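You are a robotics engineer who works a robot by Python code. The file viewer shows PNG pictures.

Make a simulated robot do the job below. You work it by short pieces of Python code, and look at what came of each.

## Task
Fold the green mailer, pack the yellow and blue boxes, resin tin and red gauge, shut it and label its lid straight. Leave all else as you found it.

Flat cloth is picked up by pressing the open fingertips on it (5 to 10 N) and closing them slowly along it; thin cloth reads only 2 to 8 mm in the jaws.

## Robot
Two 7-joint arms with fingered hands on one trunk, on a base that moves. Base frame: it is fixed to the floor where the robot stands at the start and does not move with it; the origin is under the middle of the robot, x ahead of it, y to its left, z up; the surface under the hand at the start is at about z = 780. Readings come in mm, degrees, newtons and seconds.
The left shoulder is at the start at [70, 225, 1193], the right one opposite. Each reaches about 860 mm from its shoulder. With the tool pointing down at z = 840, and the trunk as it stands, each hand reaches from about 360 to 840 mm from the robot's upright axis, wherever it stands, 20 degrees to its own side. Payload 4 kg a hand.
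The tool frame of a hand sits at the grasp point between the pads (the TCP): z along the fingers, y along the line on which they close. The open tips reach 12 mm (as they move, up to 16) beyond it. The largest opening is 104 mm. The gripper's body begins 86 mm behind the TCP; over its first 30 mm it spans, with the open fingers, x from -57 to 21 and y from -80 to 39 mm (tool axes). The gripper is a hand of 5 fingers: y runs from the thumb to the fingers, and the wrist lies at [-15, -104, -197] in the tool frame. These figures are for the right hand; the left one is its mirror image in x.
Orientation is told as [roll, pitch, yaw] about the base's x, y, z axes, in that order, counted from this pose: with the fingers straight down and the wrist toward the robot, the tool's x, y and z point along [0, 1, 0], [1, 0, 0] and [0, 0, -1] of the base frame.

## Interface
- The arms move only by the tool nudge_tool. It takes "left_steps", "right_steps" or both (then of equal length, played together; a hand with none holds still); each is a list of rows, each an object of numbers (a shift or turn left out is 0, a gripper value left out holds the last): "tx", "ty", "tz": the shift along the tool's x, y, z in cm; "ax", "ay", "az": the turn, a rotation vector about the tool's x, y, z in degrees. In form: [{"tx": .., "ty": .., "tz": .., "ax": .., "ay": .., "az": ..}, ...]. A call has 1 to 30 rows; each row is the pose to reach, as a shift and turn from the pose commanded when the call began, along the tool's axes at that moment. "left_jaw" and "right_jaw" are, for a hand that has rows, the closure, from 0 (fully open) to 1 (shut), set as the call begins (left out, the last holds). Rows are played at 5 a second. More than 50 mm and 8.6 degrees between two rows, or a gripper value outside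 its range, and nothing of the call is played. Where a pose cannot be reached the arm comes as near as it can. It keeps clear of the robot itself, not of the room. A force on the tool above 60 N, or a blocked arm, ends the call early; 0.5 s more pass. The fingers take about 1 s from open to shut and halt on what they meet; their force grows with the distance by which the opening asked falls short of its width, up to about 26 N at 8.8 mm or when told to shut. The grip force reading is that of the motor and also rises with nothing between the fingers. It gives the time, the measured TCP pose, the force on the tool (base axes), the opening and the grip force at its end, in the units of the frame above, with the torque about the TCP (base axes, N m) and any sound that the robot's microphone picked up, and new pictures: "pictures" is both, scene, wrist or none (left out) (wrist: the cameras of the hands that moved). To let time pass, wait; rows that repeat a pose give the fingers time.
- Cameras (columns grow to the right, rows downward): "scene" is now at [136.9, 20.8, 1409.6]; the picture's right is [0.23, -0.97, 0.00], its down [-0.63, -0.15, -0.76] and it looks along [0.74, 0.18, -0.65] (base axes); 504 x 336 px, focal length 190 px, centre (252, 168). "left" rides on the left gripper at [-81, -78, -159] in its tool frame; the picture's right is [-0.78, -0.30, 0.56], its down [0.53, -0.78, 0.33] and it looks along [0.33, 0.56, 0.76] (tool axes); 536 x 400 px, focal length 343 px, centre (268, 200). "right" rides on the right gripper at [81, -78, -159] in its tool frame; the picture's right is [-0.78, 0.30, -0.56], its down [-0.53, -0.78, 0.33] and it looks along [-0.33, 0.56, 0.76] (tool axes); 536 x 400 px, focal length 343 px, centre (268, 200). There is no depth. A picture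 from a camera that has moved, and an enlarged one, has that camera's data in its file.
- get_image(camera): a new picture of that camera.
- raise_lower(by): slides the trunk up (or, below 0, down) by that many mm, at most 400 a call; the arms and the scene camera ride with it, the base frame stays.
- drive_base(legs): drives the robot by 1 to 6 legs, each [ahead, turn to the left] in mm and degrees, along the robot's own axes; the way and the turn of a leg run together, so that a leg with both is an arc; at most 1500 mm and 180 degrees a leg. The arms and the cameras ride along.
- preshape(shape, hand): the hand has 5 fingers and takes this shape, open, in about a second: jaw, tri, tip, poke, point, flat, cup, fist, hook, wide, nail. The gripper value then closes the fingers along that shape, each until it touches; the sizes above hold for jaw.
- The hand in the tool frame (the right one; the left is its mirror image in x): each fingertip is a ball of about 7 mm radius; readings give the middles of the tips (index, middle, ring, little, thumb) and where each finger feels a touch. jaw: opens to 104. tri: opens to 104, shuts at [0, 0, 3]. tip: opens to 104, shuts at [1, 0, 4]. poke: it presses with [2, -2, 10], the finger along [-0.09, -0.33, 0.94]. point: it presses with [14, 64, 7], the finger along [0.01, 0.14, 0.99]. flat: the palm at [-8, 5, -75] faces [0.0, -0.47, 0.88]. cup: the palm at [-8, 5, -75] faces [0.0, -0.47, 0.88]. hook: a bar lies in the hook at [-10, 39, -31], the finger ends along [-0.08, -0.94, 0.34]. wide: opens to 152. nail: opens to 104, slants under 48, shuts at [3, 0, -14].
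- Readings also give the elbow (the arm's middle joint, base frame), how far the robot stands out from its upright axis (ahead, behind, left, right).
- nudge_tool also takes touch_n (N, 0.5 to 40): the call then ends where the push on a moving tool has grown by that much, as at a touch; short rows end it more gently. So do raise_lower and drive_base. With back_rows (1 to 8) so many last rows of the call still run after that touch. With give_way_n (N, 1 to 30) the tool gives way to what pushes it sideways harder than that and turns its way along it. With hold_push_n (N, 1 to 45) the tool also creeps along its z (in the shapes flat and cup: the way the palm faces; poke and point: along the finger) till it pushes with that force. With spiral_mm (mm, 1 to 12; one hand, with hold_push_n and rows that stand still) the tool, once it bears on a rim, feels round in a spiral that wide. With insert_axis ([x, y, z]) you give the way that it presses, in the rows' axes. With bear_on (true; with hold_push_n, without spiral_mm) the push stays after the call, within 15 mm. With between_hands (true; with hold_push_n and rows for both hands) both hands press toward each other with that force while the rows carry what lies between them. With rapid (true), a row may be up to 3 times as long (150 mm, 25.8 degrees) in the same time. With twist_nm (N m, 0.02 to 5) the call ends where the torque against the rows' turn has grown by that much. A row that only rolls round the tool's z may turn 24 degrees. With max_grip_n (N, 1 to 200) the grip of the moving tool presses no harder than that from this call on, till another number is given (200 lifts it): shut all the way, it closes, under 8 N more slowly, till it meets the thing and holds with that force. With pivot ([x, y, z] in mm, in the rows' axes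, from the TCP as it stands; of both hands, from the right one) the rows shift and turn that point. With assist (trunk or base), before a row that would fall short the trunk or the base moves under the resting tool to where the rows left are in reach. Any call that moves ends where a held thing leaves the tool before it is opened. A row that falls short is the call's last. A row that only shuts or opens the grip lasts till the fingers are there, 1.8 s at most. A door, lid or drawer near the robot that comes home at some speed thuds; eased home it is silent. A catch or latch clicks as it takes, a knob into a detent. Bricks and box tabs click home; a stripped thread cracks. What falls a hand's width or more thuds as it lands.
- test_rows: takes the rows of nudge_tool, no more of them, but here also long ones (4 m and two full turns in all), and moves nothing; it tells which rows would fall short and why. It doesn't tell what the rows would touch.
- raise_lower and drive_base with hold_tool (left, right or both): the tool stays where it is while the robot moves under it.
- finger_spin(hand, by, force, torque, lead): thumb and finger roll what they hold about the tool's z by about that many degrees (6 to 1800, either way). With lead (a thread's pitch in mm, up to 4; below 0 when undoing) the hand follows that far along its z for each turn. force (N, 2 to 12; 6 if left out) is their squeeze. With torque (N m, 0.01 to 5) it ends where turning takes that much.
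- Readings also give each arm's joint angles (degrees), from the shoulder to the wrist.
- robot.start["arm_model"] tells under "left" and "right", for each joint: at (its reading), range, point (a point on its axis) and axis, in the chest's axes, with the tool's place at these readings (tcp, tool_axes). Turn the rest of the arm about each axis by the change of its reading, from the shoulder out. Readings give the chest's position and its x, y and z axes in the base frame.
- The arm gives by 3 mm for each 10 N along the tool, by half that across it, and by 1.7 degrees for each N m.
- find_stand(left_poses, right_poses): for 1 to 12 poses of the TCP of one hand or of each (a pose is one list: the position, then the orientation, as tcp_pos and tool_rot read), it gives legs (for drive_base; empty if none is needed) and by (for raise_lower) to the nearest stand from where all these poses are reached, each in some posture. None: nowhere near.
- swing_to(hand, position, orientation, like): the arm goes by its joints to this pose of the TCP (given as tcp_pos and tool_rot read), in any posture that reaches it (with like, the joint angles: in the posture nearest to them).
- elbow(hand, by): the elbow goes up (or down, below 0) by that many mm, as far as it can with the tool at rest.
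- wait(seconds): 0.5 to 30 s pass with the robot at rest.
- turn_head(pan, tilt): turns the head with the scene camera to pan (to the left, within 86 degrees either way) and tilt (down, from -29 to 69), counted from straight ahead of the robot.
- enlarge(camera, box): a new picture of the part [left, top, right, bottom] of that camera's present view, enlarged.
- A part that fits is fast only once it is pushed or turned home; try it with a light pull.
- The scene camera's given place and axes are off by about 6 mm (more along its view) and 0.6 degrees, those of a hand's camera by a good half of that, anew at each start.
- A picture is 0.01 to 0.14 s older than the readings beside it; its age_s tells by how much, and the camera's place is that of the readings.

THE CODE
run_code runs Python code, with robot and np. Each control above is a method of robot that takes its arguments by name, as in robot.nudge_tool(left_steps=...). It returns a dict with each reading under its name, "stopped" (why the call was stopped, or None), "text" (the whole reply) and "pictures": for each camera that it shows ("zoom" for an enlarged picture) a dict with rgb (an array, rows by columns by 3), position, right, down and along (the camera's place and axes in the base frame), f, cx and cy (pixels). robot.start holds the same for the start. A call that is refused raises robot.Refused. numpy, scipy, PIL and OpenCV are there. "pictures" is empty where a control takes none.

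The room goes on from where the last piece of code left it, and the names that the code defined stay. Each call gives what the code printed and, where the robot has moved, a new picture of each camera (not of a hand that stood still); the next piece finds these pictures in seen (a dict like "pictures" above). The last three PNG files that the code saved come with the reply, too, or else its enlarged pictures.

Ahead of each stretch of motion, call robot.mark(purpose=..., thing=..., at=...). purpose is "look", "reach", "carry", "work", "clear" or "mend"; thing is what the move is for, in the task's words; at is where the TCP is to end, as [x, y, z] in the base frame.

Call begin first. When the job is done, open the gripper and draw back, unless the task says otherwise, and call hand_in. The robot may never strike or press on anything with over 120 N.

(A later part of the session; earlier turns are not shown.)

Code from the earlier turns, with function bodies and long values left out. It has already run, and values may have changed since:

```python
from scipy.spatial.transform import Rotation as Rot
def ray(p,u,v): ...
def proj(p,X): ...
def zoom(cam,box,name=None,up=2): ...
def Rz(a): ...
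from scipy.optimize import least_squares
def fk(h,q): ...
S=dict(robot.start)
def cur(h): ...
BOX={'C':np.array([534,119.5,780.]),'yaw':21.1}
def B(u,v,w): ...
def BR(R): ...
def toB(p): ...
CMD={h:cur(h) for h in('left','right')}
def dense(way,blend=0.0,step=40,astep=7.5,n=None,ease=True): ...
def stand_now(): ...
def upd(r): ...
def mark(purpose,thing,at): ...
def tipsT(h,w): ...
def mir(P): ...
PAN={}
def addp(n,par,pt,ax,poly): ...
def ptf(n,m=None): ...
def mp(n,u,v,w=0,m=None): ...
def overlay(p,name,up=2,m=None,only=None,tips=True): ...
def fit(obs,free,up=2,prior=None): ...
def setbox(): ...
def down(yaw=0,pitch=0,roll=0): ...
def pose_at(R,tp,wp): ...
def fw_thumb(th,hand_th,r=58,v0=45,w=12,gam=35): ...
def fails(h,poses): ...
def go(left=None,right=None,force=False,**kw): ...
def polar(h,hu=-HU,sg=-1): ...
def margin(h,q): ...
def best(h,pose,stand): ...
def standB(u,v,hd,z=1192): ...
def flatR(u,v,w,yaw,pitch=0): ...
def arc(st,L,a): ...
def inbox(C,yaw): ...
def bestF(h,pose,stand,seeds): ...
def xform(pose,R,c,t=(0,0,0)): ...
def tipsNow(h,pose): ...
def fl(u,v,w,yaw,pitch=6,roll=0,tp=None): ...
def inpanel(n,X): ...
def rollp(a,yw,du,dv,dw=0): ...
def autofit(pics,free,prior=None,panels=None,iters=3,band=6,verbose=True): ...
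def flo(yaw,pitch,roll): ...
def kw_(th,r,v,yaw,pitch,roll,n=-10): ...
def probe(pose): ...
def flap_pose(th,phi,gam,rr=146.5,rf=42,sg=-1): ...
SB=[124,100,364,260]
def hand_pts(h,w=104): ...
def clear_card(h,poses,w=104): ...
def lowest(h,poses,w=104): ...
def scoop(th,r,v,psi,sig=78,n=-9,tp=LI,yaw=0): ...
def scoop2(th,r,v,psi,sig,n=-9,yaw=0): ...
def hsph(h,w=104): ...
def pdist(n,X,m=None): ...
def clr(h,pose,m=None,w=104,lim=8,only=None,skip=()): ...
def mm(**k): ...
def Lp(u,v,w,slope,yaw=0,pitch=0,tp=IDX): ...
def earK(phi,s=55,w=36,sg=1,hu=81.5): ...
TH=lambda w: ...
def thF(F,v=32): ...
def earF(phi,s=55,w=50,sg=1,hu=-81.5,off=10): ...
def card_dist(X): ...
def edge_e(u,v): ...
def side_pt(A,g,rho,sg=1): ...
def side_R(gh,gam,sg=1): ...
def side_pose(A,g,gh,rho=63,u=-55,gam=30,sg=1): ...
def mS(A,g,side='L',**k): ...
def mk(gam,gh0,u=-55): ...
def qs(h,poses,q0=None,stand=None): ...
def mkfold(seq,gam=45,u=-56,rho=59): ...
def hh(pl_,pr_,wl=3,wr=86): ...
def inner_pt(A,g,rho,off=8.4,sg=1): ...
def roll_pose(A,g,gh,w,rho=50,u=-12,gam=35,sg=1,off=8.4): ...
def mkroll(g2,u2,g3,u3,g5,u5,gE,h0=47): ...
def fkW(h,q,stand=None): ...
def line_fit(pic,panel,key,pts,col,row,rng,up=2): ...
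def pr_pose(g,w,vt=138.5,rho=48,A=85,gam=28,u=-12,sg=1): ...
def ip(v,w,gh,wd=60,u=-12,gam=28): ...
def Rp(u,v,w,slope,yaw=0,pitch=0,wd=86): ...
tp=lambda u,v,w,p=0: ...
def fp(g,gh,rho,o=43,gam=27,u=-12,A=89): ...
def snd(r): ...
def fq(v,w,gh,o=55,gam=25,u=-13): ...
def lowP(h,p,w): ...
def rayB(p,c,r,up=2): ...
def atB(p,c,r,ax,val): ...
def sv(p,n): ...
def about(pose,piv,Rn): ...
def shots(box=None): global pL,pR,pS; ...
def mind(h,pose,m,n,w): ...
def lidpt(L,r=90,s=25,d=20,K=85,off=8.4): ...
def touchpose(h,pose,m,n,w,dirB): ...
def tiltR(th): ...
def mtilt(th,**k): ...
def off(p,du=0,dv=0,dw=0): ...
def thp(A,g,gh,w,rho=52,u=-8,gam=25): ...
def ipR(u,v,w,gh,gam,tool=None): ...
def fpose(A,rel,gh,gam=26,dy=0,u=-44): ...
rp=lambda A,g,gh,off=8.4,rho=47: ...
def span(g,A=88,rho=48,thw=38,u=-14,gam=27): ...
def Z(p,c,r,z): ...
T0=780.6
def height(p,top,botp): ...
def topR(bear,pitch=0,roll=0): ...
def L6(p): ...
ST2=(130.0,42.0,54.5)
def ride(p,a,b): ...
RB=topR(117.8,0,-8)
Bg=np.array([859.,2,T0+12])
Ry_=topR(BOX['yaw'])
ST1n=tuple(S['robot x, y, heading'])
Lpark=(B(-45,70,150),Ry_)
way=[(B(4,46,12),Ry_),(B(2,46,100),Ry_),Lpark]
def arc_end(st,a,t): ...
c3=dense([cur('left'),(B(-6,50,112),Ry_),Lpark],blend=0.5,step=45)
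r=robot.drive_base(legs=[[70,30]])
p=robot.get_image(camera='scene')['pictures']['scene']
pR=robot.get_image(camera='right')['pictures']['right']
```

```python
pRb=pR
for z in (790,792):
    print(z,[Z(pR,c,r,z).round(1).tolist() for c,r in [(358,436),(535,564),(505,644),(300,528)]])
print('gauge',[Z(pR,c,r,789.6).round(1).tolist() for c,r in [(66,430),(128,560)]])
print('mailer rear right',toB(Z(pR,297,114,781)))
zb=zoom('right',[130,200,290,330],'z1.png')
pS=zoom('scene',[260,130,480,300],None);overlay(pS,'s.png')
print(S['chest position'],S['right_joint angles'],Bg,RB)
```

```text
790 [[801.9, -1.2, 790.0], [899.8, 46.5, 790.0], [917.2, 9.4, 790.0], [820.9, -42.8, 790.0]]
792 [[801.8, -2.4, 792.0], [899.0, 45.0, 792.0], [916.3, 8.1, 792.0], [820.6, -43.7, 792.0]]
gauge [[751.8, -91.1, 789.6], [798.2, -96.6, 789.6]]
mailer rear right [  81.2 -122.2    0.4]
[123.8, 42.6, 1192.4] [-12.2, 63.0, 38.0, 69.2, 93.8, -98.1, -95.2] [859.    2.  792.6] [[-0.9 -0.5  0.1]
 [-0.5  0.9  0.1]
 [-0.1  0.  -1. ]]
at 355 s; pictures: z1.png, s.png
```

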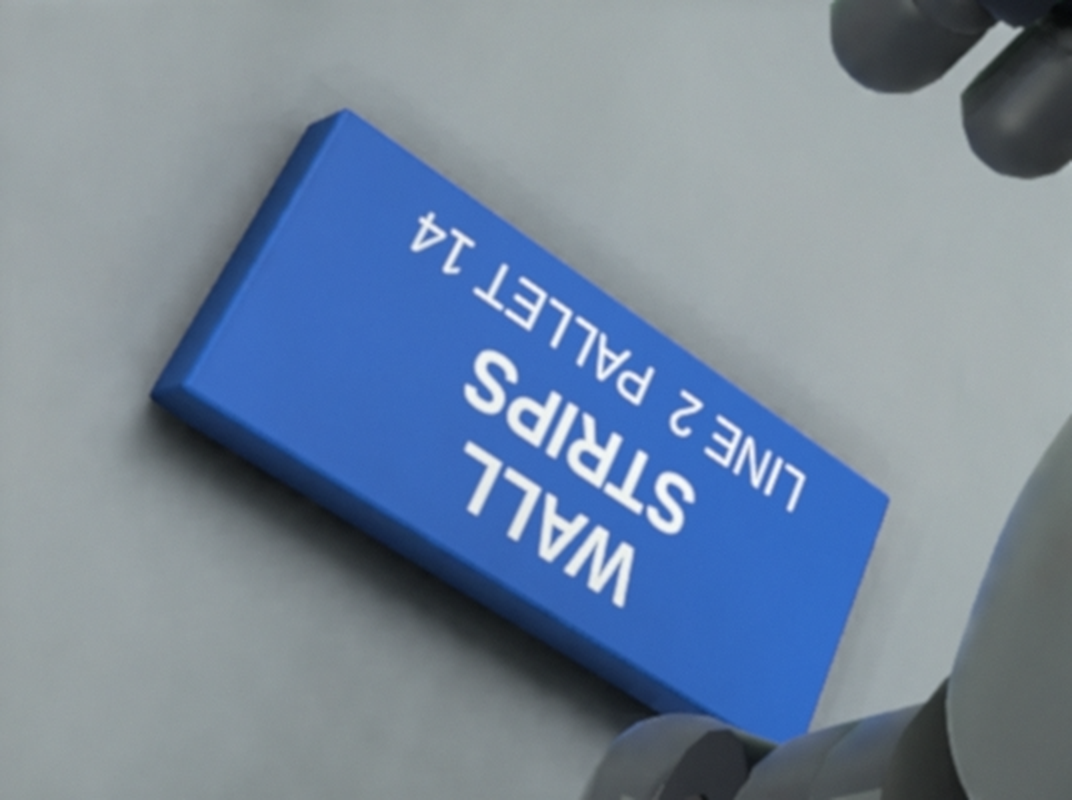

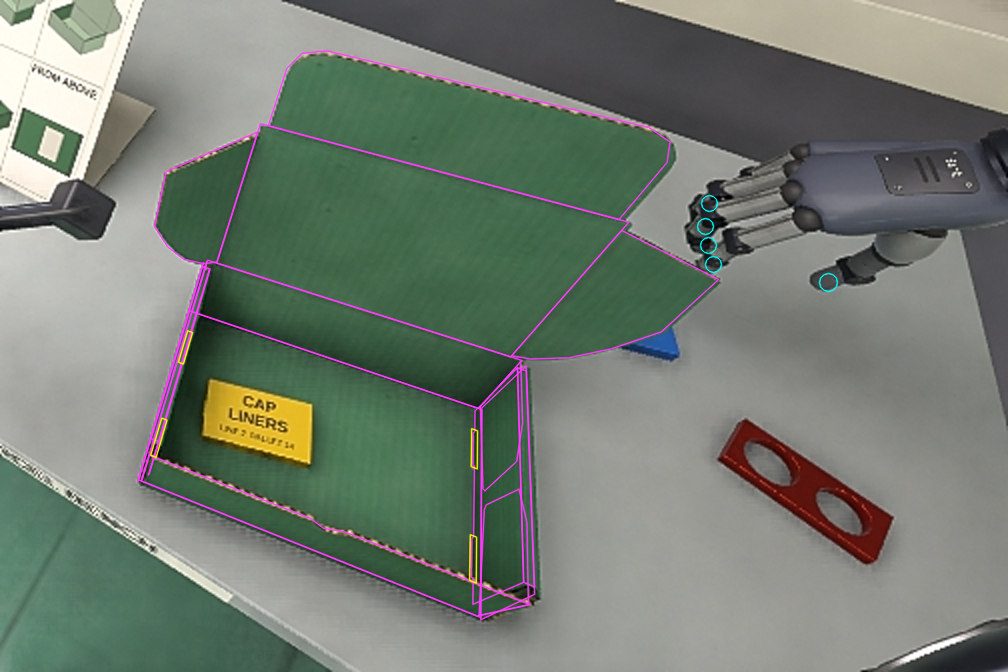

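```python
b1=Z(zb,309,126,T0);b2=Z(zb,152,396,T0);print(b1,b2)
for z in (789,791,793):
    a=[Z(zb,c,r,z) for c,r in [(347,108),(186,386),(889,497)]];print(z,[x.round(1).tolist() for x in a])
a=[Z(zb,c,r,791.5) for c,r in [(347,108),(186,386),(889,497)]]
ctr=(a[1]+a[2])/2;d=a[2]-a[0];print(ctr,np.linalg.norm(d),np.degrees(np.arctan2(d[1],d[0])),np.linalg.norm(a[1]-a[0]))
print('yellow in box',[toB(Z(pS,c,r,T0+14.8)).round(1).tolist() for c,r in [(209,380),(312,402),(311,460),(203,434)]])
print('gauge',[Z(pS,c,r,T0+9).round(1).tolist() for c,r in [(745,419),(893,517),(872,560),(718,458)]])
st=stand_now()
Bg=np.array([ctr[0],ctr[1],T0+12.0]);bear=np.degrees(np.arctan2(d[1],d[0]))+90
RB=topR(bear,0,-8)
print('tips z',[(Bg+RB@t)[2]-7-T0 for t in tipsT('right',44)])
g=dense([cur('right'),(Bg+[-2,-4,45],RB),(Bg,RB)],blend=0.5,step=40)
print(fails('right',g)); o,w=qs('right',g);print(o[-1].round(),w)
for rl in (0,-4):
    print(rl,fails('right',[(Bg,topR(bear,0,rl))]),qs('right',[(Bg,topR(bear,0,rl))]))
```

```text
[801.6  -2.  780.6] [821.2 -40.8 780.6]
789 [[801.8, -0.2, 789.0], [821.5, -39.8, 789.0], [899.2, 47.8, 789.0]]
791 [[801.7, -1.4, 791.0], [821.3, -40.7, 791.0], [898.4, 46.3, 791.0]]
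793 [[801.6, -2.5, 793.0], [821.0, -41.5, 793.0], [897.5, 44.8, 793.0]]
[859.7   2.5 791.5] 107.61933015324632 26.246459994034755 43.84635547061435
yellow in box [[14.5, 94.1, 14.8], [27.5, 10.3, 14.8], [-21.0, 4.1, 14.8], [-32.5, 87.9, 14.8]]
gauge [[798.8, -97.6, 789.6], [790.5, -196.5, 789.6], [743.1, -190.4, 789.6], [747.2, -90.4, 789.6]]
tips z [np.float64(1.1941571880148558), np.float64(2.569831835594414), np.float64(8.89684682688187), np.float64(25.838464372406406), np.float64(3.0194638625168864)]
None
[   3.   57.   18.   55.   90.  -87. -105.] 0.15220823558183444
0 None (array([[  15.3,   60. ,    4. ,   43.9,   91.3,  -91.5, -104. ]]), np.float64(0.02776319057331115))
-4 None (array([[   8.3,   59.3,   10.8,   49.8,   91.4,  -88.7, -104.1]]), np.float64(0.006501864220881529))
at 355 s; pictures: scene
```

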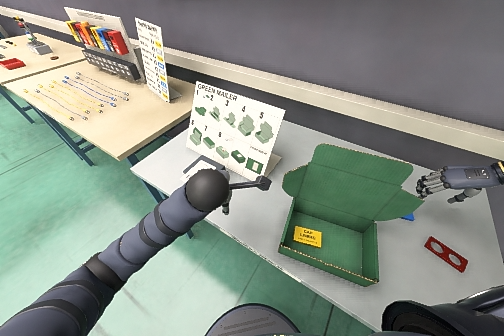

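```python
RB=topR(bear,0,-4);ax=np.array([np.cos(np.radians(bear-90)),np.sin(np.radians(bear-90)),0])
Bg=np.array([ctr[0],ctr[1],T0+11.6])-7*ax
print('tips z',np.round([(Bg+RB@t)[2]-7-T0 for t in tipsT('right',44)],1))
gB=dense([cur('right'),(Bg+[-1,-2,45],RB),(Bg,RB)],blend=0.5,step=40)
print(fails('right',gB)); o,w=qs('right',gB);print(o[-1].round(),w,toB(Bg))
RBp=topR(BOX['yaw']+90,0,-4)
def planB(p0):
    return [p0,(p0[0]+[-4,-4,45],RB),(B(150,-275,105),RBp),(B(20,-262,116),RBp),(B(-4,-170,116),RBp),(B(2,-50,108),RBp),(B(9,-48,55),RBp),(B(9,-48,22),RBp)]
cB=dense(planB((Bg,RB)),blend=0.7,step=45)
o2,w=qs('right',cB,q0=o[-1])
def itemclr(pose,ctr_t,half,lim=20):
    P=np.array([[x,y,z] for x in np.linspace(-1,1,9) for y in np.linspace(-1,1,5) for z in(-1,1)])*half+ctr_t
    X=pose[0]+P@pose[1].T;o=[]
    for n in PAN:
        d,Q=pdist(n,X)
        if d.min()<lim:o.append('%s %.0f'%(n,d.min()))
    return ' '.join(o)
for p,q in zip(cB,o2): print(toB(p[0]).round(),q.round(),clr('right',p,w=44,lim=20),'| item',itemclr(p,[-7,0,6],[54,22,6]))
print(w,clr('right',(B(9,-48,14),RBp),w=64,lim=20))
```

```text
tips z [ 1.2  1.4  6.6 22.6  2.6]
None
[   5.   59.   14.   52.   91.  -89. -103.] 0.044512502401561106 [ 237.  -256.    11.6]
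[ 234. -257.   34.] [   2.   60.   17.   56.   92.  -90. -100.]  | item 
[ 213. -262.   66.] [-10.  62.  27.  67.  96. -91. -94.]  | item 
[ 177. -270.   89.] [-25.  59.  42.  78.  97. -92. -89.]  | item 
[ 137. -273.  105.] [-33.  54.  53.  88.  96. -95. -85.]  | item 
[  93. -269.  110.] [-38.  47.  60.  97.  96. -97. -82.]  | item 
[  50. -265.  113.] [-43.  41.  65. 106.  96. -99. -80.]  | item 
[  19. -245.  116.] [-45.  36.  66. 114.  96. -99. -78.]  | item 
[   5. -205.  116.] [-45.  34.  63. 122.  95. -96. -72.]  | item 
[  -2. -162.  115.] [-43.  34.  58. 128.  92. -93. -65.]  | item 
[  -1. -118.  113.] [-40.  35.  51. 133.  88. -89. -58.]  | item eFR 19 oR 17 sR 16 iR 16
[  1. -75. 109.] [-36.  38.  42. 136.  82. -86. -50.]  | item 
[  5. -51.  87.] [-33.  39.  33. 134.  77. -82. -49.]  | item K 20 lid 20
[  9. -48.  44.] [-33.  36.  27. 130.  72. -78. -54.]  | item K 12
[  9. -48.  22.] [-33.  35.  25. 127.  71. -75. -57.] floor:I 9(3,-18) oR:T3 20(0,-224) sR:T3 13(1,-239) iR:T3 13(1,-201) table:I 12 | item floor 4 K 10
0.12518593917798873 floor:I 1(3,-9) eFR:T3 18(-150,-214) eKR:T3 17(154,-209) oR:T3 14(0,-216) sR:T3 8(0,-234) iR:T3 8(0,-197) table:I 4
at 355 s; pictures: scene
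```

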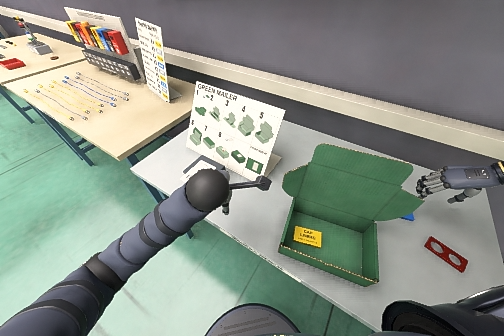

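```python
mark('reach','blue box',Bg)
r=go(right=gB)
pR1=robot.get_image(camera='right')['pictures']['right'];sv(pR1,'r.png')
print(cur('right')[0]-Bg)
```

```text
t 356.2 stopped: None
   right_force: [0.5, 0.0, 1.9]
   right_wrist_torque: [0.11, 0.05, -0.02]
   right_grip_width: 64.0
   right_grasp_force: 0.0
   right_fingertips: [[5.7, 38.4, 3.3], [-11.4, 38.3, 3.9], [-26.9, 40.2, -0.1], [-41.8, 41.9, -11.8], [0.2, -40.2, 2.7]]
   right_touch: [[10.1, 41.9, 12.0], -, -, -, -]
   right_joint angles: [6.6, 57.9, 14.5, 51.6, 89.3, -89.8, -103.7]
   right joints allow a turn about the tool's z of: [300.0, -70.0]
   right tcpB [ 237.8 -255.6   12.4] cmd err [0.8 0.4 0.8] 0.4
[0.6 0.7 0.8]
at 356 s; pictures: scene, right, r.png
```

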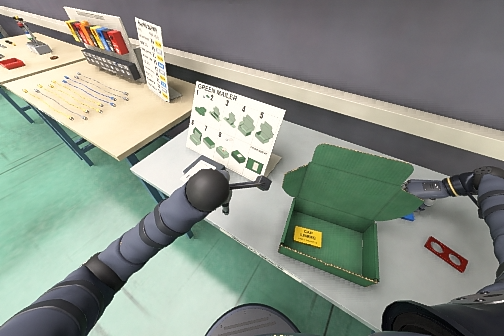

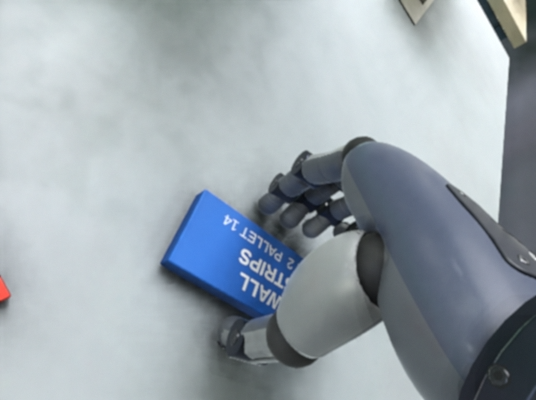

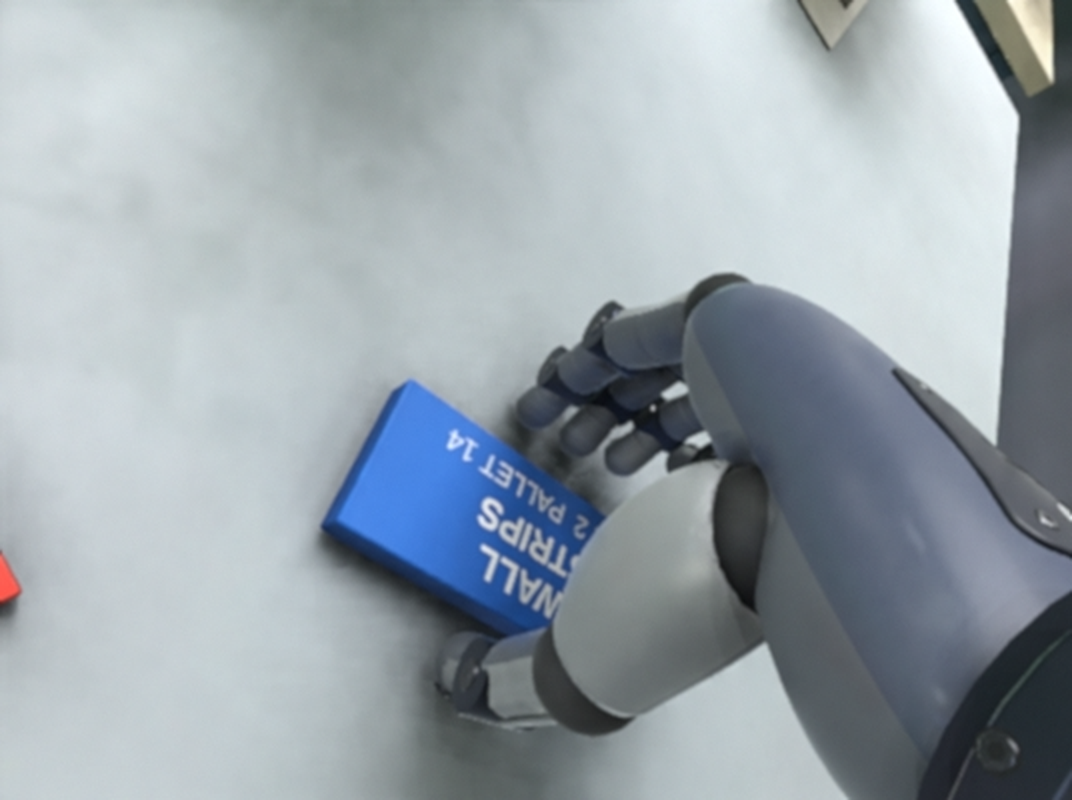

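```python
r=go(right=[(Bg+[0,0,0.5],RB)],rj=1.0,max_grip_n=10)
wB=S['right_grip_width']
if 36<wB<48:
    mark('carry','blue box',B(9,-47,15))
    wy=planB(CMD['right']);wy[-1]=(B(9,-47,21),RBp);wy[-2]=(B(9,-47,55),RBp)
    cB=dense(wy,blend=0.7,step=45)
    r=go(right=cB[:8])
    pR2=robot.get_image(camera='right')['pictures']['right'];sv(pR2,'r.png')
```

```text
t 357.7 stopped: None
   right_force: [-0.8, -0.1, 2.5]
   right_wrist_torque: [0.08, 0.08, -0.01]
   right_grip_width: 40.5
   right_grasp_force: 5.1
   right_fingertips: [[5.9, 25.3, 5.5], [-12.0, 27.1, 4.2], [-27.7, 24.6, 0.2], [-42.3, 24.0, -11.3], [-0.3, -32.7, 3.2]]
   right_touch: [[8.7, 24.7, 11.4], -, -, -, [-0.8, -26.4, 3.7]]
   right_joint angles: [6.3, 57.9, 14.7, 52.0, 89.4, -89.8, -103.5]
   right joints allow a turn about the tool's z of: [300.0, -70.0]
   right tcpB [ 239.  -255.8   13. ] cmd err [1.9 0.2 0.9] 0.4
t 359.8 stopped: None
   right_force: [0.7, 0.9, -0.3]
   right_wrist_torque: [-0.02, 0.0, 0.01]
   right_grip_width: 36.9
   right_grasp_force: 10.5
   right_fingertips: [[6.2, 25.2, 3.9], [-11.8, 23.5, 3.6], [-27.3, 22.8, 0.1], [-42.1, 20.8, -11.8], [0.2, -28.3, 3.5]]
   right_touch: [[5.6, 20.9, 4.0], [-10.3, 21.1, 11.5], -, -, [0.3, -24.4, 3.9]]
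   right_joint angles: [-43.7, 34.0, 62.5, 121.8, 94.3, -97.0, -71.8]
   right joints allow a turn about the tool's z of: [70.0, -150.0]
   right tcpB [   5.9 -203.4  116.2] cmd err [0.9 1.1 0.2] 0.4
at 360 s; pictures: scene, right, r.png
```

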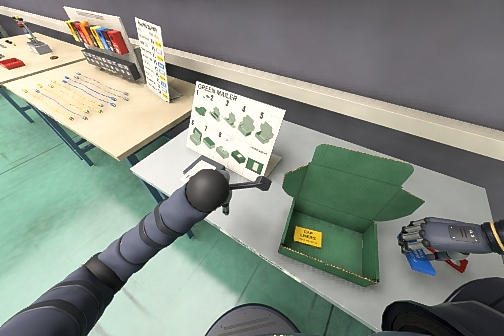

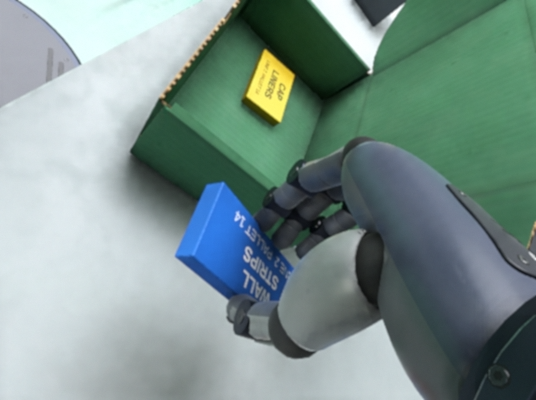

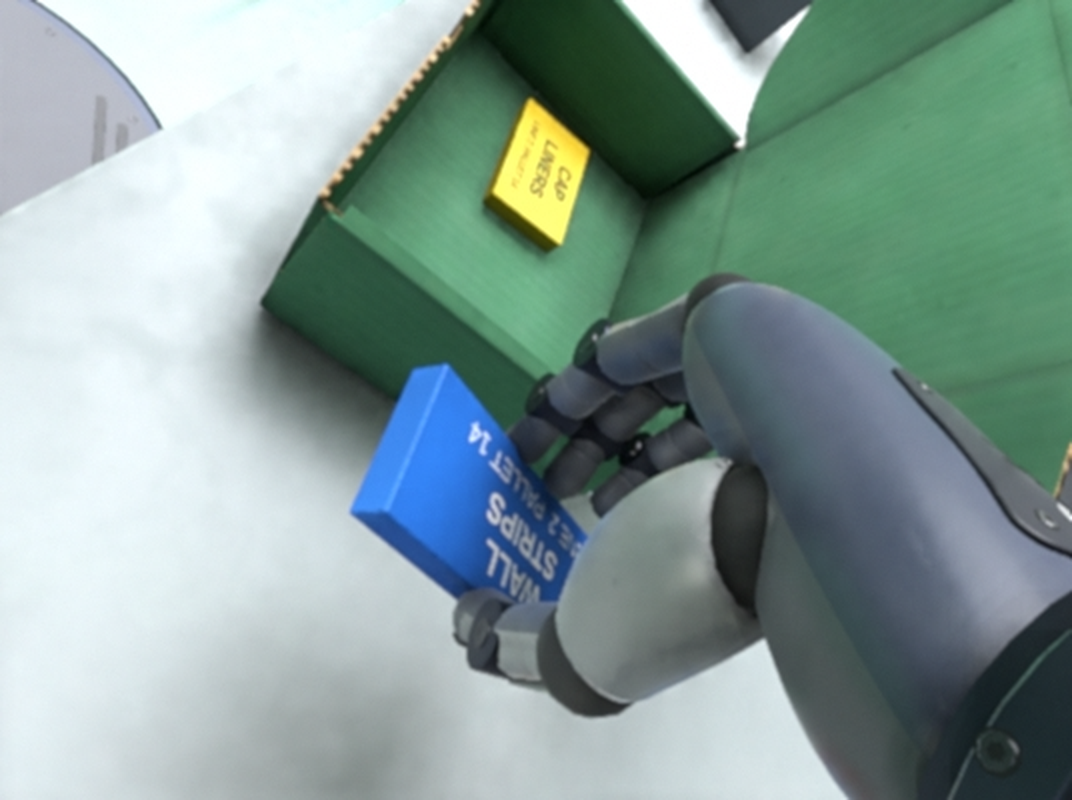

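```python
zS=zoom('scene',[385,210,475,290],'s.png'); zR=zoom('right',[165,170,325,310],'z1.png')
```

```text
at 360 s; pictures: s.png, z1.png
```

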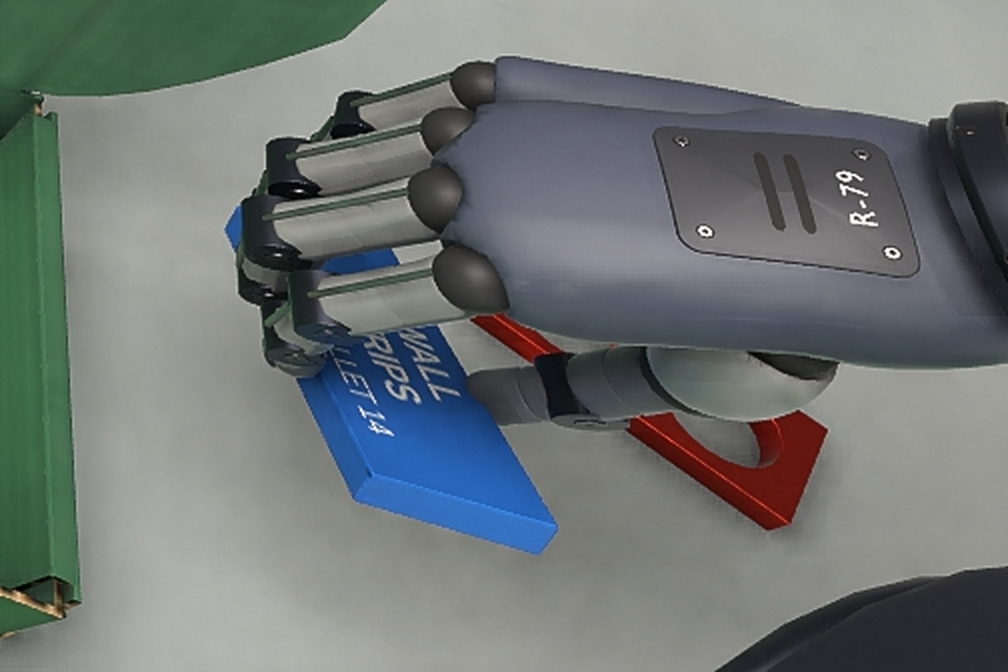

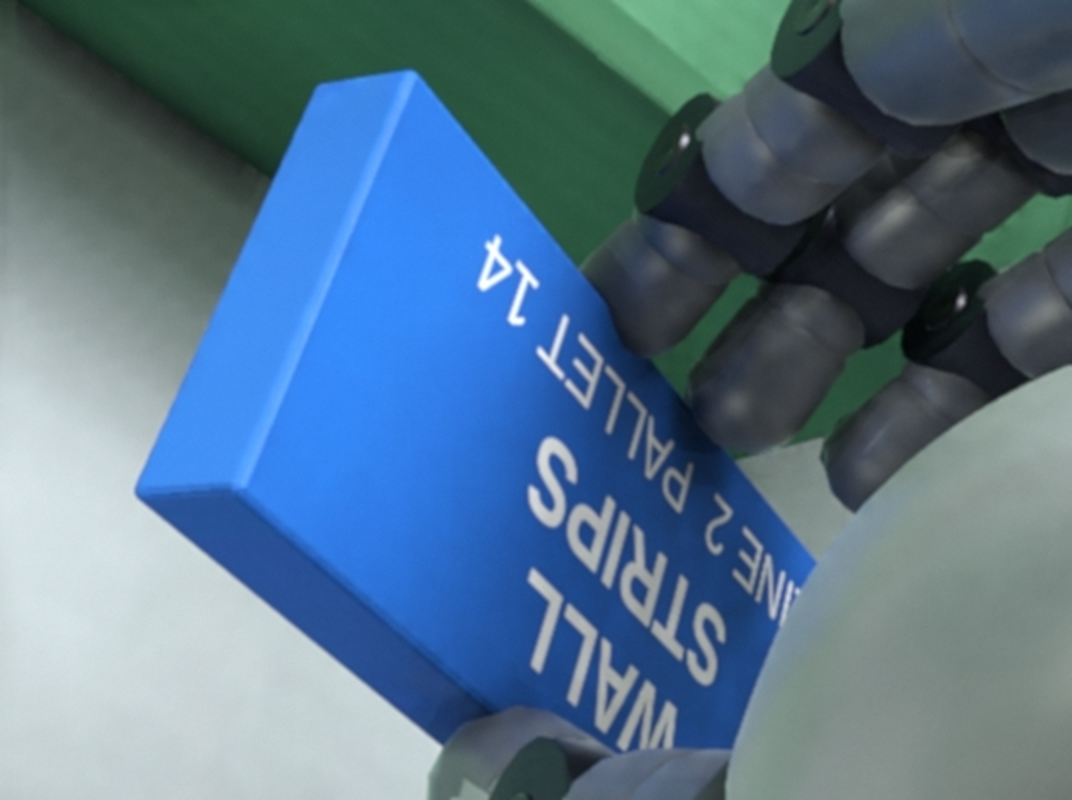

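```python
hl=np.array([53.8,21.9,5.75])
obs=[(zR,(-1,1,1),412,72),(zR,(-1,1,-1),318,86),(zR,(-1,-1,1),240,490),(zR,(-1,-1,-1),137,492),
     (zS,(-1,1,1),371,473),(zS,(-1,1,-1),356,499),(zS,(-1,-1,1),557,528),(zS,(-1,-1,-1),539,554),(zS,(1,1,-1),224,230)]
def res(x):
    R=BR(Rot.from_rotvec(x[3:6]).as_matrix());c=B(*x[:3]);o=[]
    for p,s,cc,rr in obs:
        X=c+R@(hl*np.array(s))+(x[6:9] if p is zS else 0);z=(X-p['position'])@p['along'];o+=list((proj(p,X)-np.array([cc,rr])/2)*z/p['f'])
    return np.r_[o,x[6:9]*0.3]
s=least_squares(res,[12,-203,108,0,0.4,0,0,0,0]);x=s.x
print(x[:3],np.degrees(x[3:6]),x[6:],np.round(res(x),1))
Rb_=BR(Rot.from_rotvec(x[3:6]).as_matrix());cb_=B(*x[:3]);P,R=cur('right')
corn=np.array([cb_+Rb_@(hl*np.array([a,b,c])) for a in(-1,1) for b in(-1,1) for c in(-1,1)])
print(np.round([toB(c)-toB(P) for c in corn],1))
cornT=(corn-P)@R
```

```text
[   8.9 -202.4  102.8] [-3.5 22.   2.5] [ 2.1 -0.6  2.7] [ 0.3 -0.6 -0.1 -0.3  0.2  0.4 -0.2  0.6  0.4  0.1 -0.6  0.3  0.2 -0.3 -0.5 -0.   0.3  0.2  0.6 -0.2  0.8]
[[-47.8 -22.9   2.6]
 [-43.5 -22.1  13.2]
 [-50.2  20.7   0.3]
 [-46.   21.5  10.9]
 [ 51.9 -19.5 -37.8]
 [ 56.1 -18.7 -27.2]
 [ 49.4  24.1 -40.1]
 [ 53.7  24.9 -29.4]]
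at 360 s; pictures: none, as the robot has not moved
```

```python
RB2=topR(BOX['yaw']+90-2,0,1)
wy=[cur('right'),(B(0,-175,142),RBp),(B(2,-60,138),RBp),(B(8,-47,100),RB2),(B(8,-47,46),RB2)]
c4=dense(wy,blend=0.5,step=42)
def clrpts(X,lim=20):
    o=[]
    for n in PAN:
        d,Q=pdist(n,X)
        if d.min()<lim:o.append('%s %.0f'%(n,d.min()))
    return ' '.join(o)
edge=np.array([cornT[a]*(1-t)+cornT[b]*t for a in range(8) for b in range(a) for t in np.linspace(0,1,7)])
for p in dense(wy,blend=0.5,step=20): print(toB(p[0]).round(),clr('right',p,w=40,lim=20),'| item',clrpts(p[0]+edge@p[1].T))
print(clr('right',(B(8,-47,18),RB2),w=62,lim=20),fails('right',c4))
```

```text
[   4. -196.  123.]  | item 
[   2. -182.  135.]  | item 
[   0. -166.  142.]  | item 
[   0. -147.  141.]  | item 
[   1. -128.  140.]  | item 
[   1. -109.  140.]  | item 
[  1. -90. 139.]  | item 
[  2. -71. 138.]  | item 
[  3. -57. 130.]  | item 
[  6. -51. 112.]  | item 
[  8. -47.  94.]  | item 
[  8. -47.  75.]  | item 
[  8. -47.  56.]  | item floor 9
[  8. -47.  46.]  | item floor -1
floor:M 4(20,-9) eKR:T3 20(147,-206) oR:T3 17(4,-209) sR:T3 11(4,-236) iR:T3 11(4,-204) table:M 7 None
at 360 s; pictures: scene
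```

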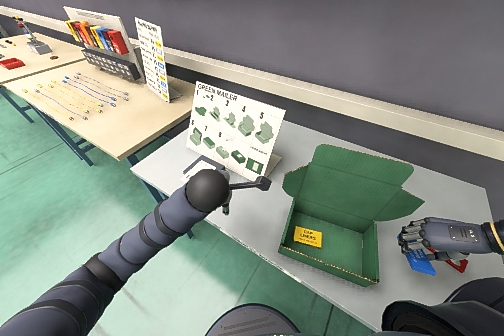

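```python
RB2=topR(BOX['yaw']+90-2,0,4)
print(clr('right',(B(8,-47,18),RB2),w=62,lim=20),clr('right',(B(8,-47,100),RB2),w=62,lim=20))
wy=[cur('right'),(B(0,-175,142),RBp),(B(2,-60,138),RBp),(B(7,-47,100),topR(BOX['yaw']+89,0,0)),(B(8,-47,48),RB2)]
c4=dense(wy,blend=0.5,step=42)
r=go(right=c4,quiet=True);print(r['stopped'],S['right_force'],S['right_grip_width'])
if not r['stopped']:
    r=go(right=[(B(8,-47,w),RB2) for w in (40,32,24,16)],touch_n=3)
pR2=robot.get_image(camera='right')['pictures']['right'];sv(pR2,'r.png')
```

```text
floor:M 4(19,-9) K:L2 19(146,-5) lid:P1 18(202,-68) eKR:T3 19(147,-203) oR:T3 17(8,-209) sR:T3 11(8,-236) iR:T3 11(8,-204) table:M 6 
None [0.1, 0.0, 0.2] 37.5
t 362.9 stopped: stopped in row 3 (right hand): the held thing left the tool; the commanded pose is now the measured one
   right_force: [0.0, -0.4, -0.6]
   right_wrist_torque: [0.0, 0.03, -0.04]
   right_grip_width: 18.3
   right_grasp_force: 0.0
   right_fingertips: [[5.8, 14.0, 4.1], [-11.4, 17.6, 4.0], [-27.0, 16.5, -0.2], [-42.1, 14.0, -12.6], [-0.2, -17.6, 2.9]]
   right_joint angles: [-30.8, 40.8, 23.5, 124.1, 77.0, -77.5, -49.1]
   right joints allow a turn about the tool's z of: [110.0, -180.0]
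   stopped in row 3 (right hand): the held thing left the tool; the commanded pose is now the measured one
   right tcpB [  8.9 -46.2  33.7] cmd err [0. 0. 0.] 0.0
at 363 s; pictures: scene, right, r.png
```

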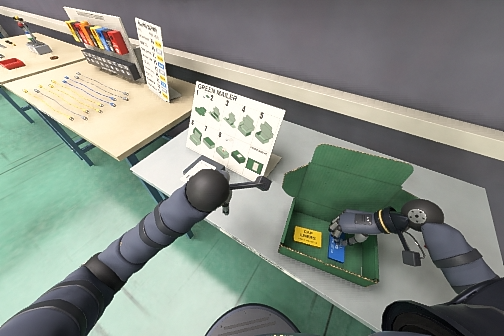

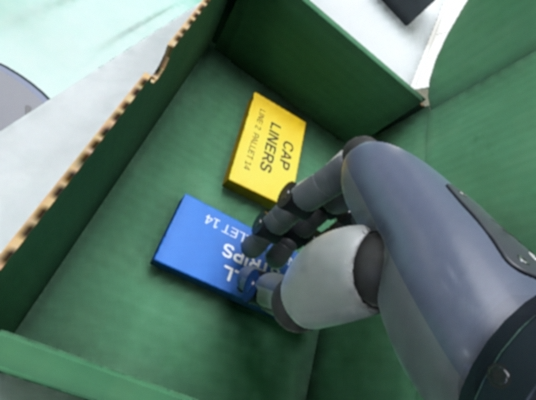

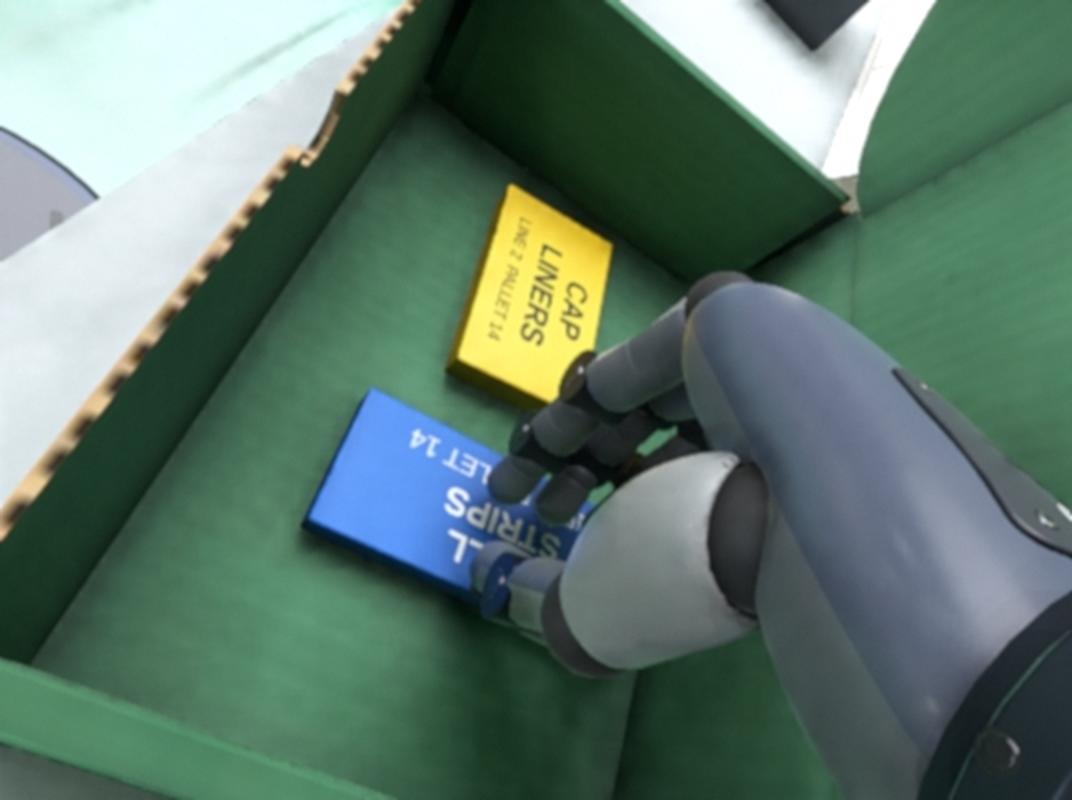

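```python
print('blue',[toB(Z(pR2,c,r,T0+14.3)).round(1).tolist() for c,r in [(372,389),(307,519)]])
n_=np.array([np.cos(np.radians(11.8)),np.sin(np.radians(11.8)),0])
print('far edge',[(Z(pRb,c,r,T0).round(),round(Z(pRb,c,r,T0)@n_)) for c,r in [(935,183),(760,798)]], 'tin n',np.array([1005,130,0])@n_)
pF=robot.get_image(camera='scene')['pictures']['scene'];sv(pF,'full.png')
def raynz(p,c,r):
    o,d=ray(p,c/2,r/2);return np.array([o@n_,o[2]]),np.array([d@n_,d[2]])
def isect(a,b):
    t=np.linalg.solve(np.array([a[1],-b[1]]).T,b[0]-a[0]);return a[0]+t[0]*a[1]
print('duct lower',isect(raynz(pF,700,232),raynz(pRb,1027,250)))
Tg=np.array([1005,130,T0+13.])
def armclr(h,q):
    st=stand_now();pp,RR,pts,_=fk(h,np.array(q,float));W=pts@Rz(st[2]).T+np.array([st[0],st[1],st[3]])
    X=np.array([W[a]*(1-t)+W[b]*t for a,b in((1,3),(3,5)) for t in np.linspace(0,1,15)]);o=[]
    for n in PAN:
        d,Q=pdist(n,X);o.append((d.min()-50,n))
    return '%.0f %s'%min(o)
for bb in (20,35,50):
    RT=topR(bb)
    wy=[cur('right'),(B(6,-48,108),RBp),(B(0,-170,122),RBp),(B(20,-268,122),topR(100)),(B(170,-290,120),topR(70)),(Tg+[-30,-25,95],RT),(Tg+[0,0,40],RT),(Tg,RT)]
    c5=dense(wy,blend=0.7,step=45);o,w=qs('right',c5);print(bb,len(c5),w,fails('right',c5))
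    if bb==35:
        for p,q in zip(c5,o): print(toB(p[0]).round(),q.round(),clr('right',p,w=76,lim=20),'arm',armclr('right',q))
    else: print(o[-1].round(),armclr('right',o[-1]))
```

```text
blue [[-43.4, -20.0, 14.3], [-43.1, -63.5, 14.3]]
far edge [(array([ 923., 1078.,  781.]), 1124), (array([1115.,  114.,  781.]), 1114)] tin n 1010.3462124449261
duct lower [1126.7  906.1]
20 21 0.1546555685048755 None
[ 37.  51. -19.  44.  44. -47.  13.] 1 dR
35 20 0.2337732844183164 None
[  8. -47.  55.] [-32.  41.  27. 128.  78. -78. -48.] eKR:T2 20(151,-203) oR:T2 20(7,-201) sR:T2 14(7,-234) iR:T2 13(7,-212) arm 30 dR
[  6. -52.  94.] [-35.  42.  34. 134.  80. -80. -47.] sR:T 17(5,-233) iR:T 17(5,-197) arm 53 tuck
[  4. -81. 112.] [-39.  40.  43. 135.  85. -83. -51.]  arm 76 tuck
[   2. -124.  117.] [-44.  38.  52. 132.  90. -87. -59.]  arm 103 dR
[   2. -167.  121.] [-47.  36.  59. 128.  94. -90. -65.]  arm 124 dR
[   8. -209.  122.] [-48.  35.  64. 122.  96. -93. -67.]  arm 148 dR
[  18. -250.  122.] [-49.  36.  68. 115.  97. -94. -68.]  arm 174 dR
[  43. -271.  122.] [-47.  38.  68. 109.  96. -93. -65.]  arm 184 dR
[  78. -277.  121.] [-45.  41.  66. 105.  93. -89. -60.]  arm 180 dR
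[ 114. -282.  121.] [-42.  45.  64. 101.  90. -84. -54.]  arm 176 dR
[ 150. -287.  120.] [-39.  48.  61.  97.  87. -80. -48.]  arm 172 dR
[ 188. -282.  119.] [-36.  52.  56.  93.  84. -75. -41.]  arm 159 dR
[ 228. -268.  117.] [-31.  57.  48.  90.  81. -69. -32.]  arm 141 dR
[ 269. -252.  115.] [-25.  63.  38.  86.  78. -63. -22.]  arm 126 dR
[ 309. -237.  112.] [-15.  69.  23.  80.  76. -57. -13.]  arm 116 dR
[ 349. -221.  110.] [  5.  72.  -0.  73.  74. -53.  -3.]  arm 106 dR
[ 386. -208.  102.] [ 24.  67. -13.  64.  65. -55.   0.]  arm 82 dR
[ 413. -199.   73.] [ 34.  59. -17.  53.  61. -53.  -5.]  arm 50 dR
[ 427. -195.   35.] [ 39.  54. -19.  41.  60. -49. -12.]  arm 21 dR
[ 427. -194.   13.] [ 40.  52. -19.  37.  61. -46. -15.] table:M 2 arm 9 dR
50 20 0.27949483766172767 None
[ 51.  49. -18.  18.  73. -50. -49.] 19 dR
at 363 s; pictures: scene, full.png
```

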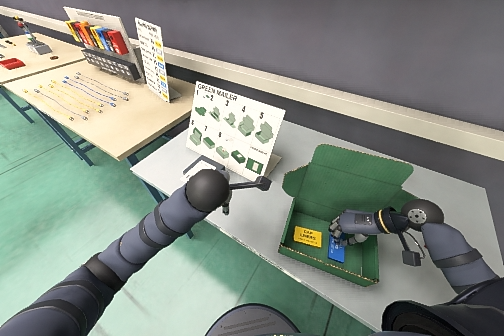

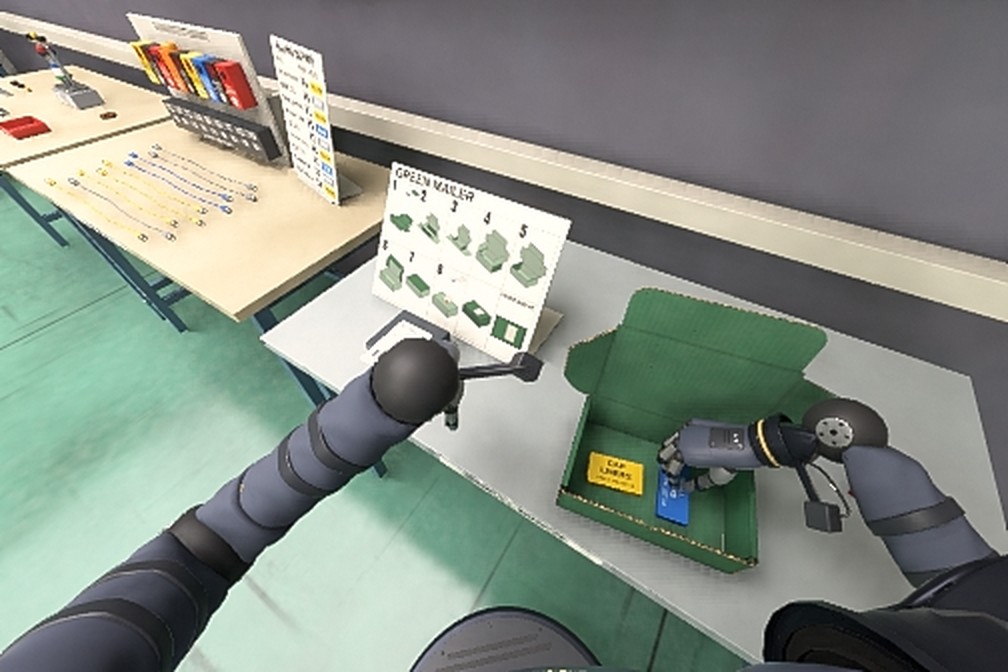

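```python
def planT(RT,Tg,mid=70):
    return [cur('right'),(B(6,-46,108),RBp),(B(0,-170,122),RBp),(B(20,-268,122),topR(100)),(B(170,-290,120),topR(mid)),(Tg+[-30,-25,95],RT),(Tg+[0,0,40],RT),(Tg,RT)]
for bb,pt,rl in [(35,0,8),(45,0,8),(45,5,8),(55,5,0),(55,5,5),(55,10,0),(65,10,0),(65,10,-5),(75,10,-5),(45,8,12),(60,8,4)]:
    RT=topR(bb,pt,rl);c5=dense(planT(RT,Tg,max(70,bb+15)),blend=0.7,step=45);o,w=qs('right',c5)
    print((bb,pt,rl),o[-1].round(),round(w,1),armclr('right',o[-1]),np.round([(Tg+RT@t)[2]-7-T0 for t in tipsT('right',55)],1))
```

```text
(35, 0, 8) [ 46.  50. -16.  25.  70. -48. -27.] 0.2 14 dR [ 3.9  0.5  2.1 14.9  4. ]
(45, 0, 8) [ 54.  48. -17.  12.  76. -51. -48.] 4.5 25 dR [ 3.9  0.5  2.1 14.9  4. ]
(45, 5, 8) [ 51.  48. -12.  13.  79. -50. -53.] 0.2 19 dR [ 6.9  3.5  5.1 17.8  1. ]
(55, 5, 0) [ 48.  49. -13.  19.  79. -50. -60.] 0.2 16 dR [ 6.   5.   9.  23.9  1. ]
(55, 5, 5) [ 55.  48. -13.   9.  81. -53. -66.] 5.4 26 dR [ 6.6  4.1  6.6 20.2  1. ]
(55, 10, 0) [ 40.  50.  -7.  26.  83. -48. -61.] 0.3 12 dR [ 9.   8.1 12.  26.8 -2. ]
(65, 10, 0) [ 52.  49. -10.   9.  87. -55. -81.] 6.0 23 dR [ 9.   8.1 12.  26.8 -2. ]
(65, 10, -5) [ 46.  49.  -9.  18.  86. -52. -78.] 0.3 14 dR [ 8.5  9.  14.4 30.4 -2. ]
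(75, 10, -5) [ 51.  49. -11.  12.  89. -57. -90.] 9.3 22 dR [ 8.5  9.  14.4 30.4 -2. ]
(45, 8, 12) [ 54.  48.  -8.   6.  83. -51. -62.] 2.9 25 dR [ 9.1  4.7  5.  16.5 -0.7]
(60, 8, 4) [ 48.  49.  -9.  16.  84. -54. -69.] 8.4 18 dR [ 8.3  6.1  8.9 22.6 -0.8]
at 363 s; pictures: none, as the robot has not moved
```

```python
RT=topR(30,0,2)
Tpre=(Tg+[-25,-20,90],RT)
wy=[cur('right'),(B(6,-44,108),RBp),(B(0,-170,122),RBp),(B(20,-268,122),topR(100)),(B(170,-290,120),topR(68)),Tpre]
c5=dense(wy,blend=0.7,step=46)
mark('reach','resin tin',Tg)
r=go(right=c5,rj=1-76/104)
print(S['right_elbow'],armclr('right',S['right_joint angles']))
pRt=robot.get_image(camera='right')['pictures']['right'];sv(pRt,'r.png')
pS=zoom('scene',[260,110,500,280],'s.png')
```

```text
t 368.1 stopped: None
   right_force: [-0.2, 0.1, -0.3]
   right_wrist_torque: [0.01, -0.02, 0.01]
   right_grip_width: 76.4
   right_grasp_force: 0.0
   right_fingertips: [[5.7, 45.0, 4.1], [-10.7, 44.8, 4.2], [-26.3, 46.3, 0.5], [-42.2, 46.9, -13.9], [-0.7, -46.9, 3.0]]
   right_joint angles: [26.6, 61.0, -7.3, 62.6, 56.1, -59.1, 4.8]
   right joints allow a turn about the tool's z of: [100.0, -40.0]
   right tcpB [ 395.4 -203.   103.6] cmd err [-1.2  0.2  0.6] 0.4
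[632.3, -121.0, 1059.1] 63 dR
at 368 s; pictures: scene, right, r.png, s.png
```

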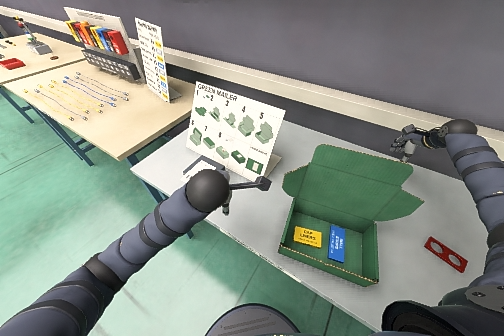

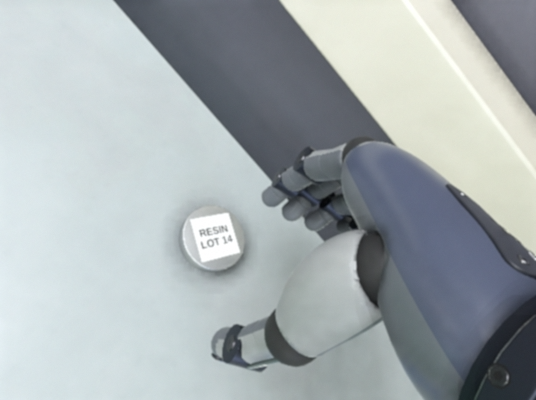

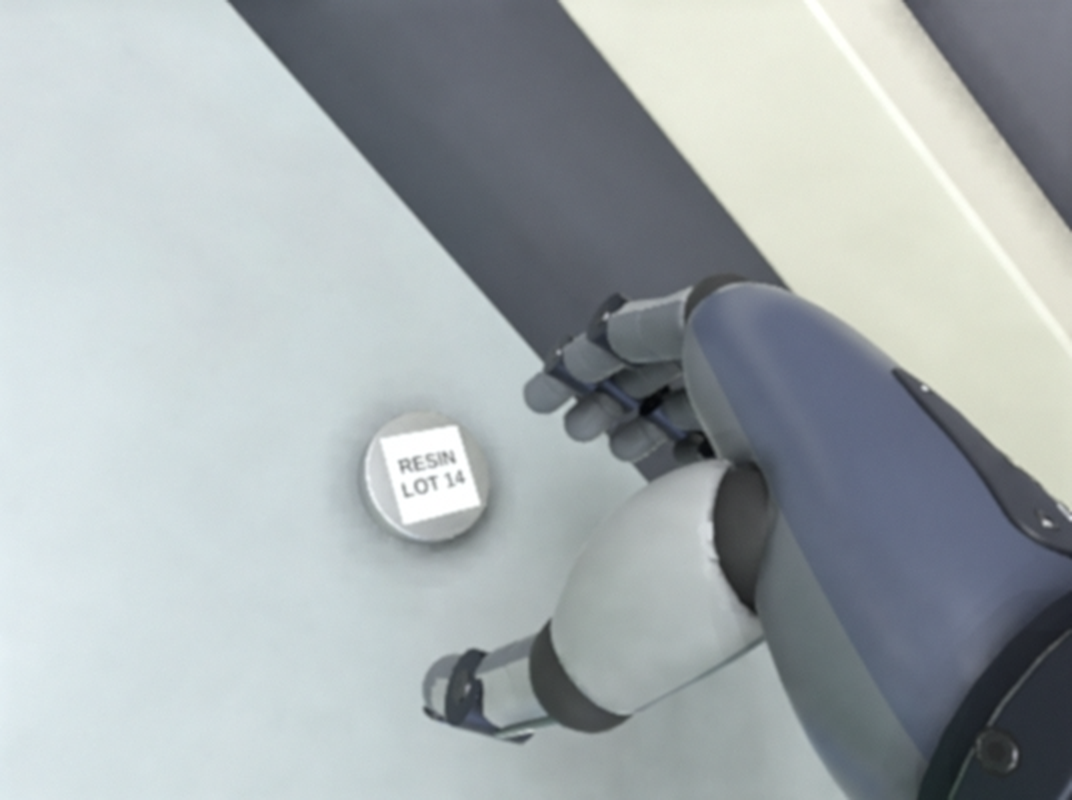

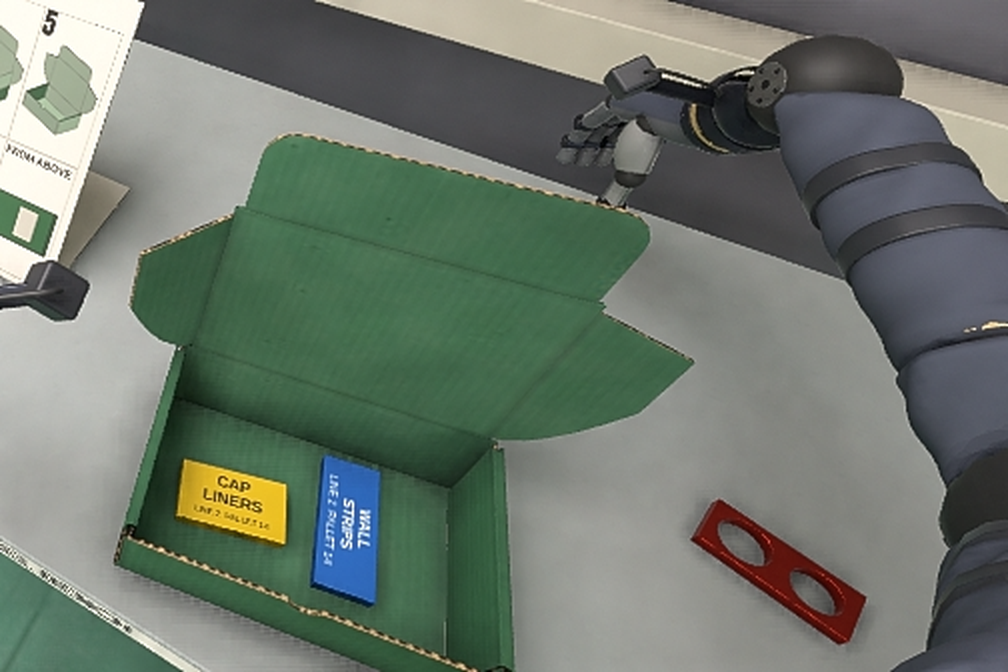

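```python
zt=zoom('right',[165,200,265,280],'z1.png')
# arm radius from the picture
Wq=fk('right',np.array(S['right_joint angles']))[2]@Rz(stand_now()[2]).T+np.array([stand_now()[0],stand_now()[1],stand_now()[3]])
for X in (Wq[3],(Wq[3]+Wq[5])/2,Wq[5]): print(X.round(),proj(pS,X)*2,'mm/px',(X-pS['position'])@pS['along']/pS['f']/2)
```

```text
[ 636. -120. 1058.] [1108.4  548.3] mm/px 0.44239527549759183
[ 768.  -39. 1070.] [932.8 267.5] mm/px 0.5657299492215787
[ 901.   41. 1081.] [820.   87.2] mm/px 0.6890646229455653
at 368 s; pictures: z1.png
```

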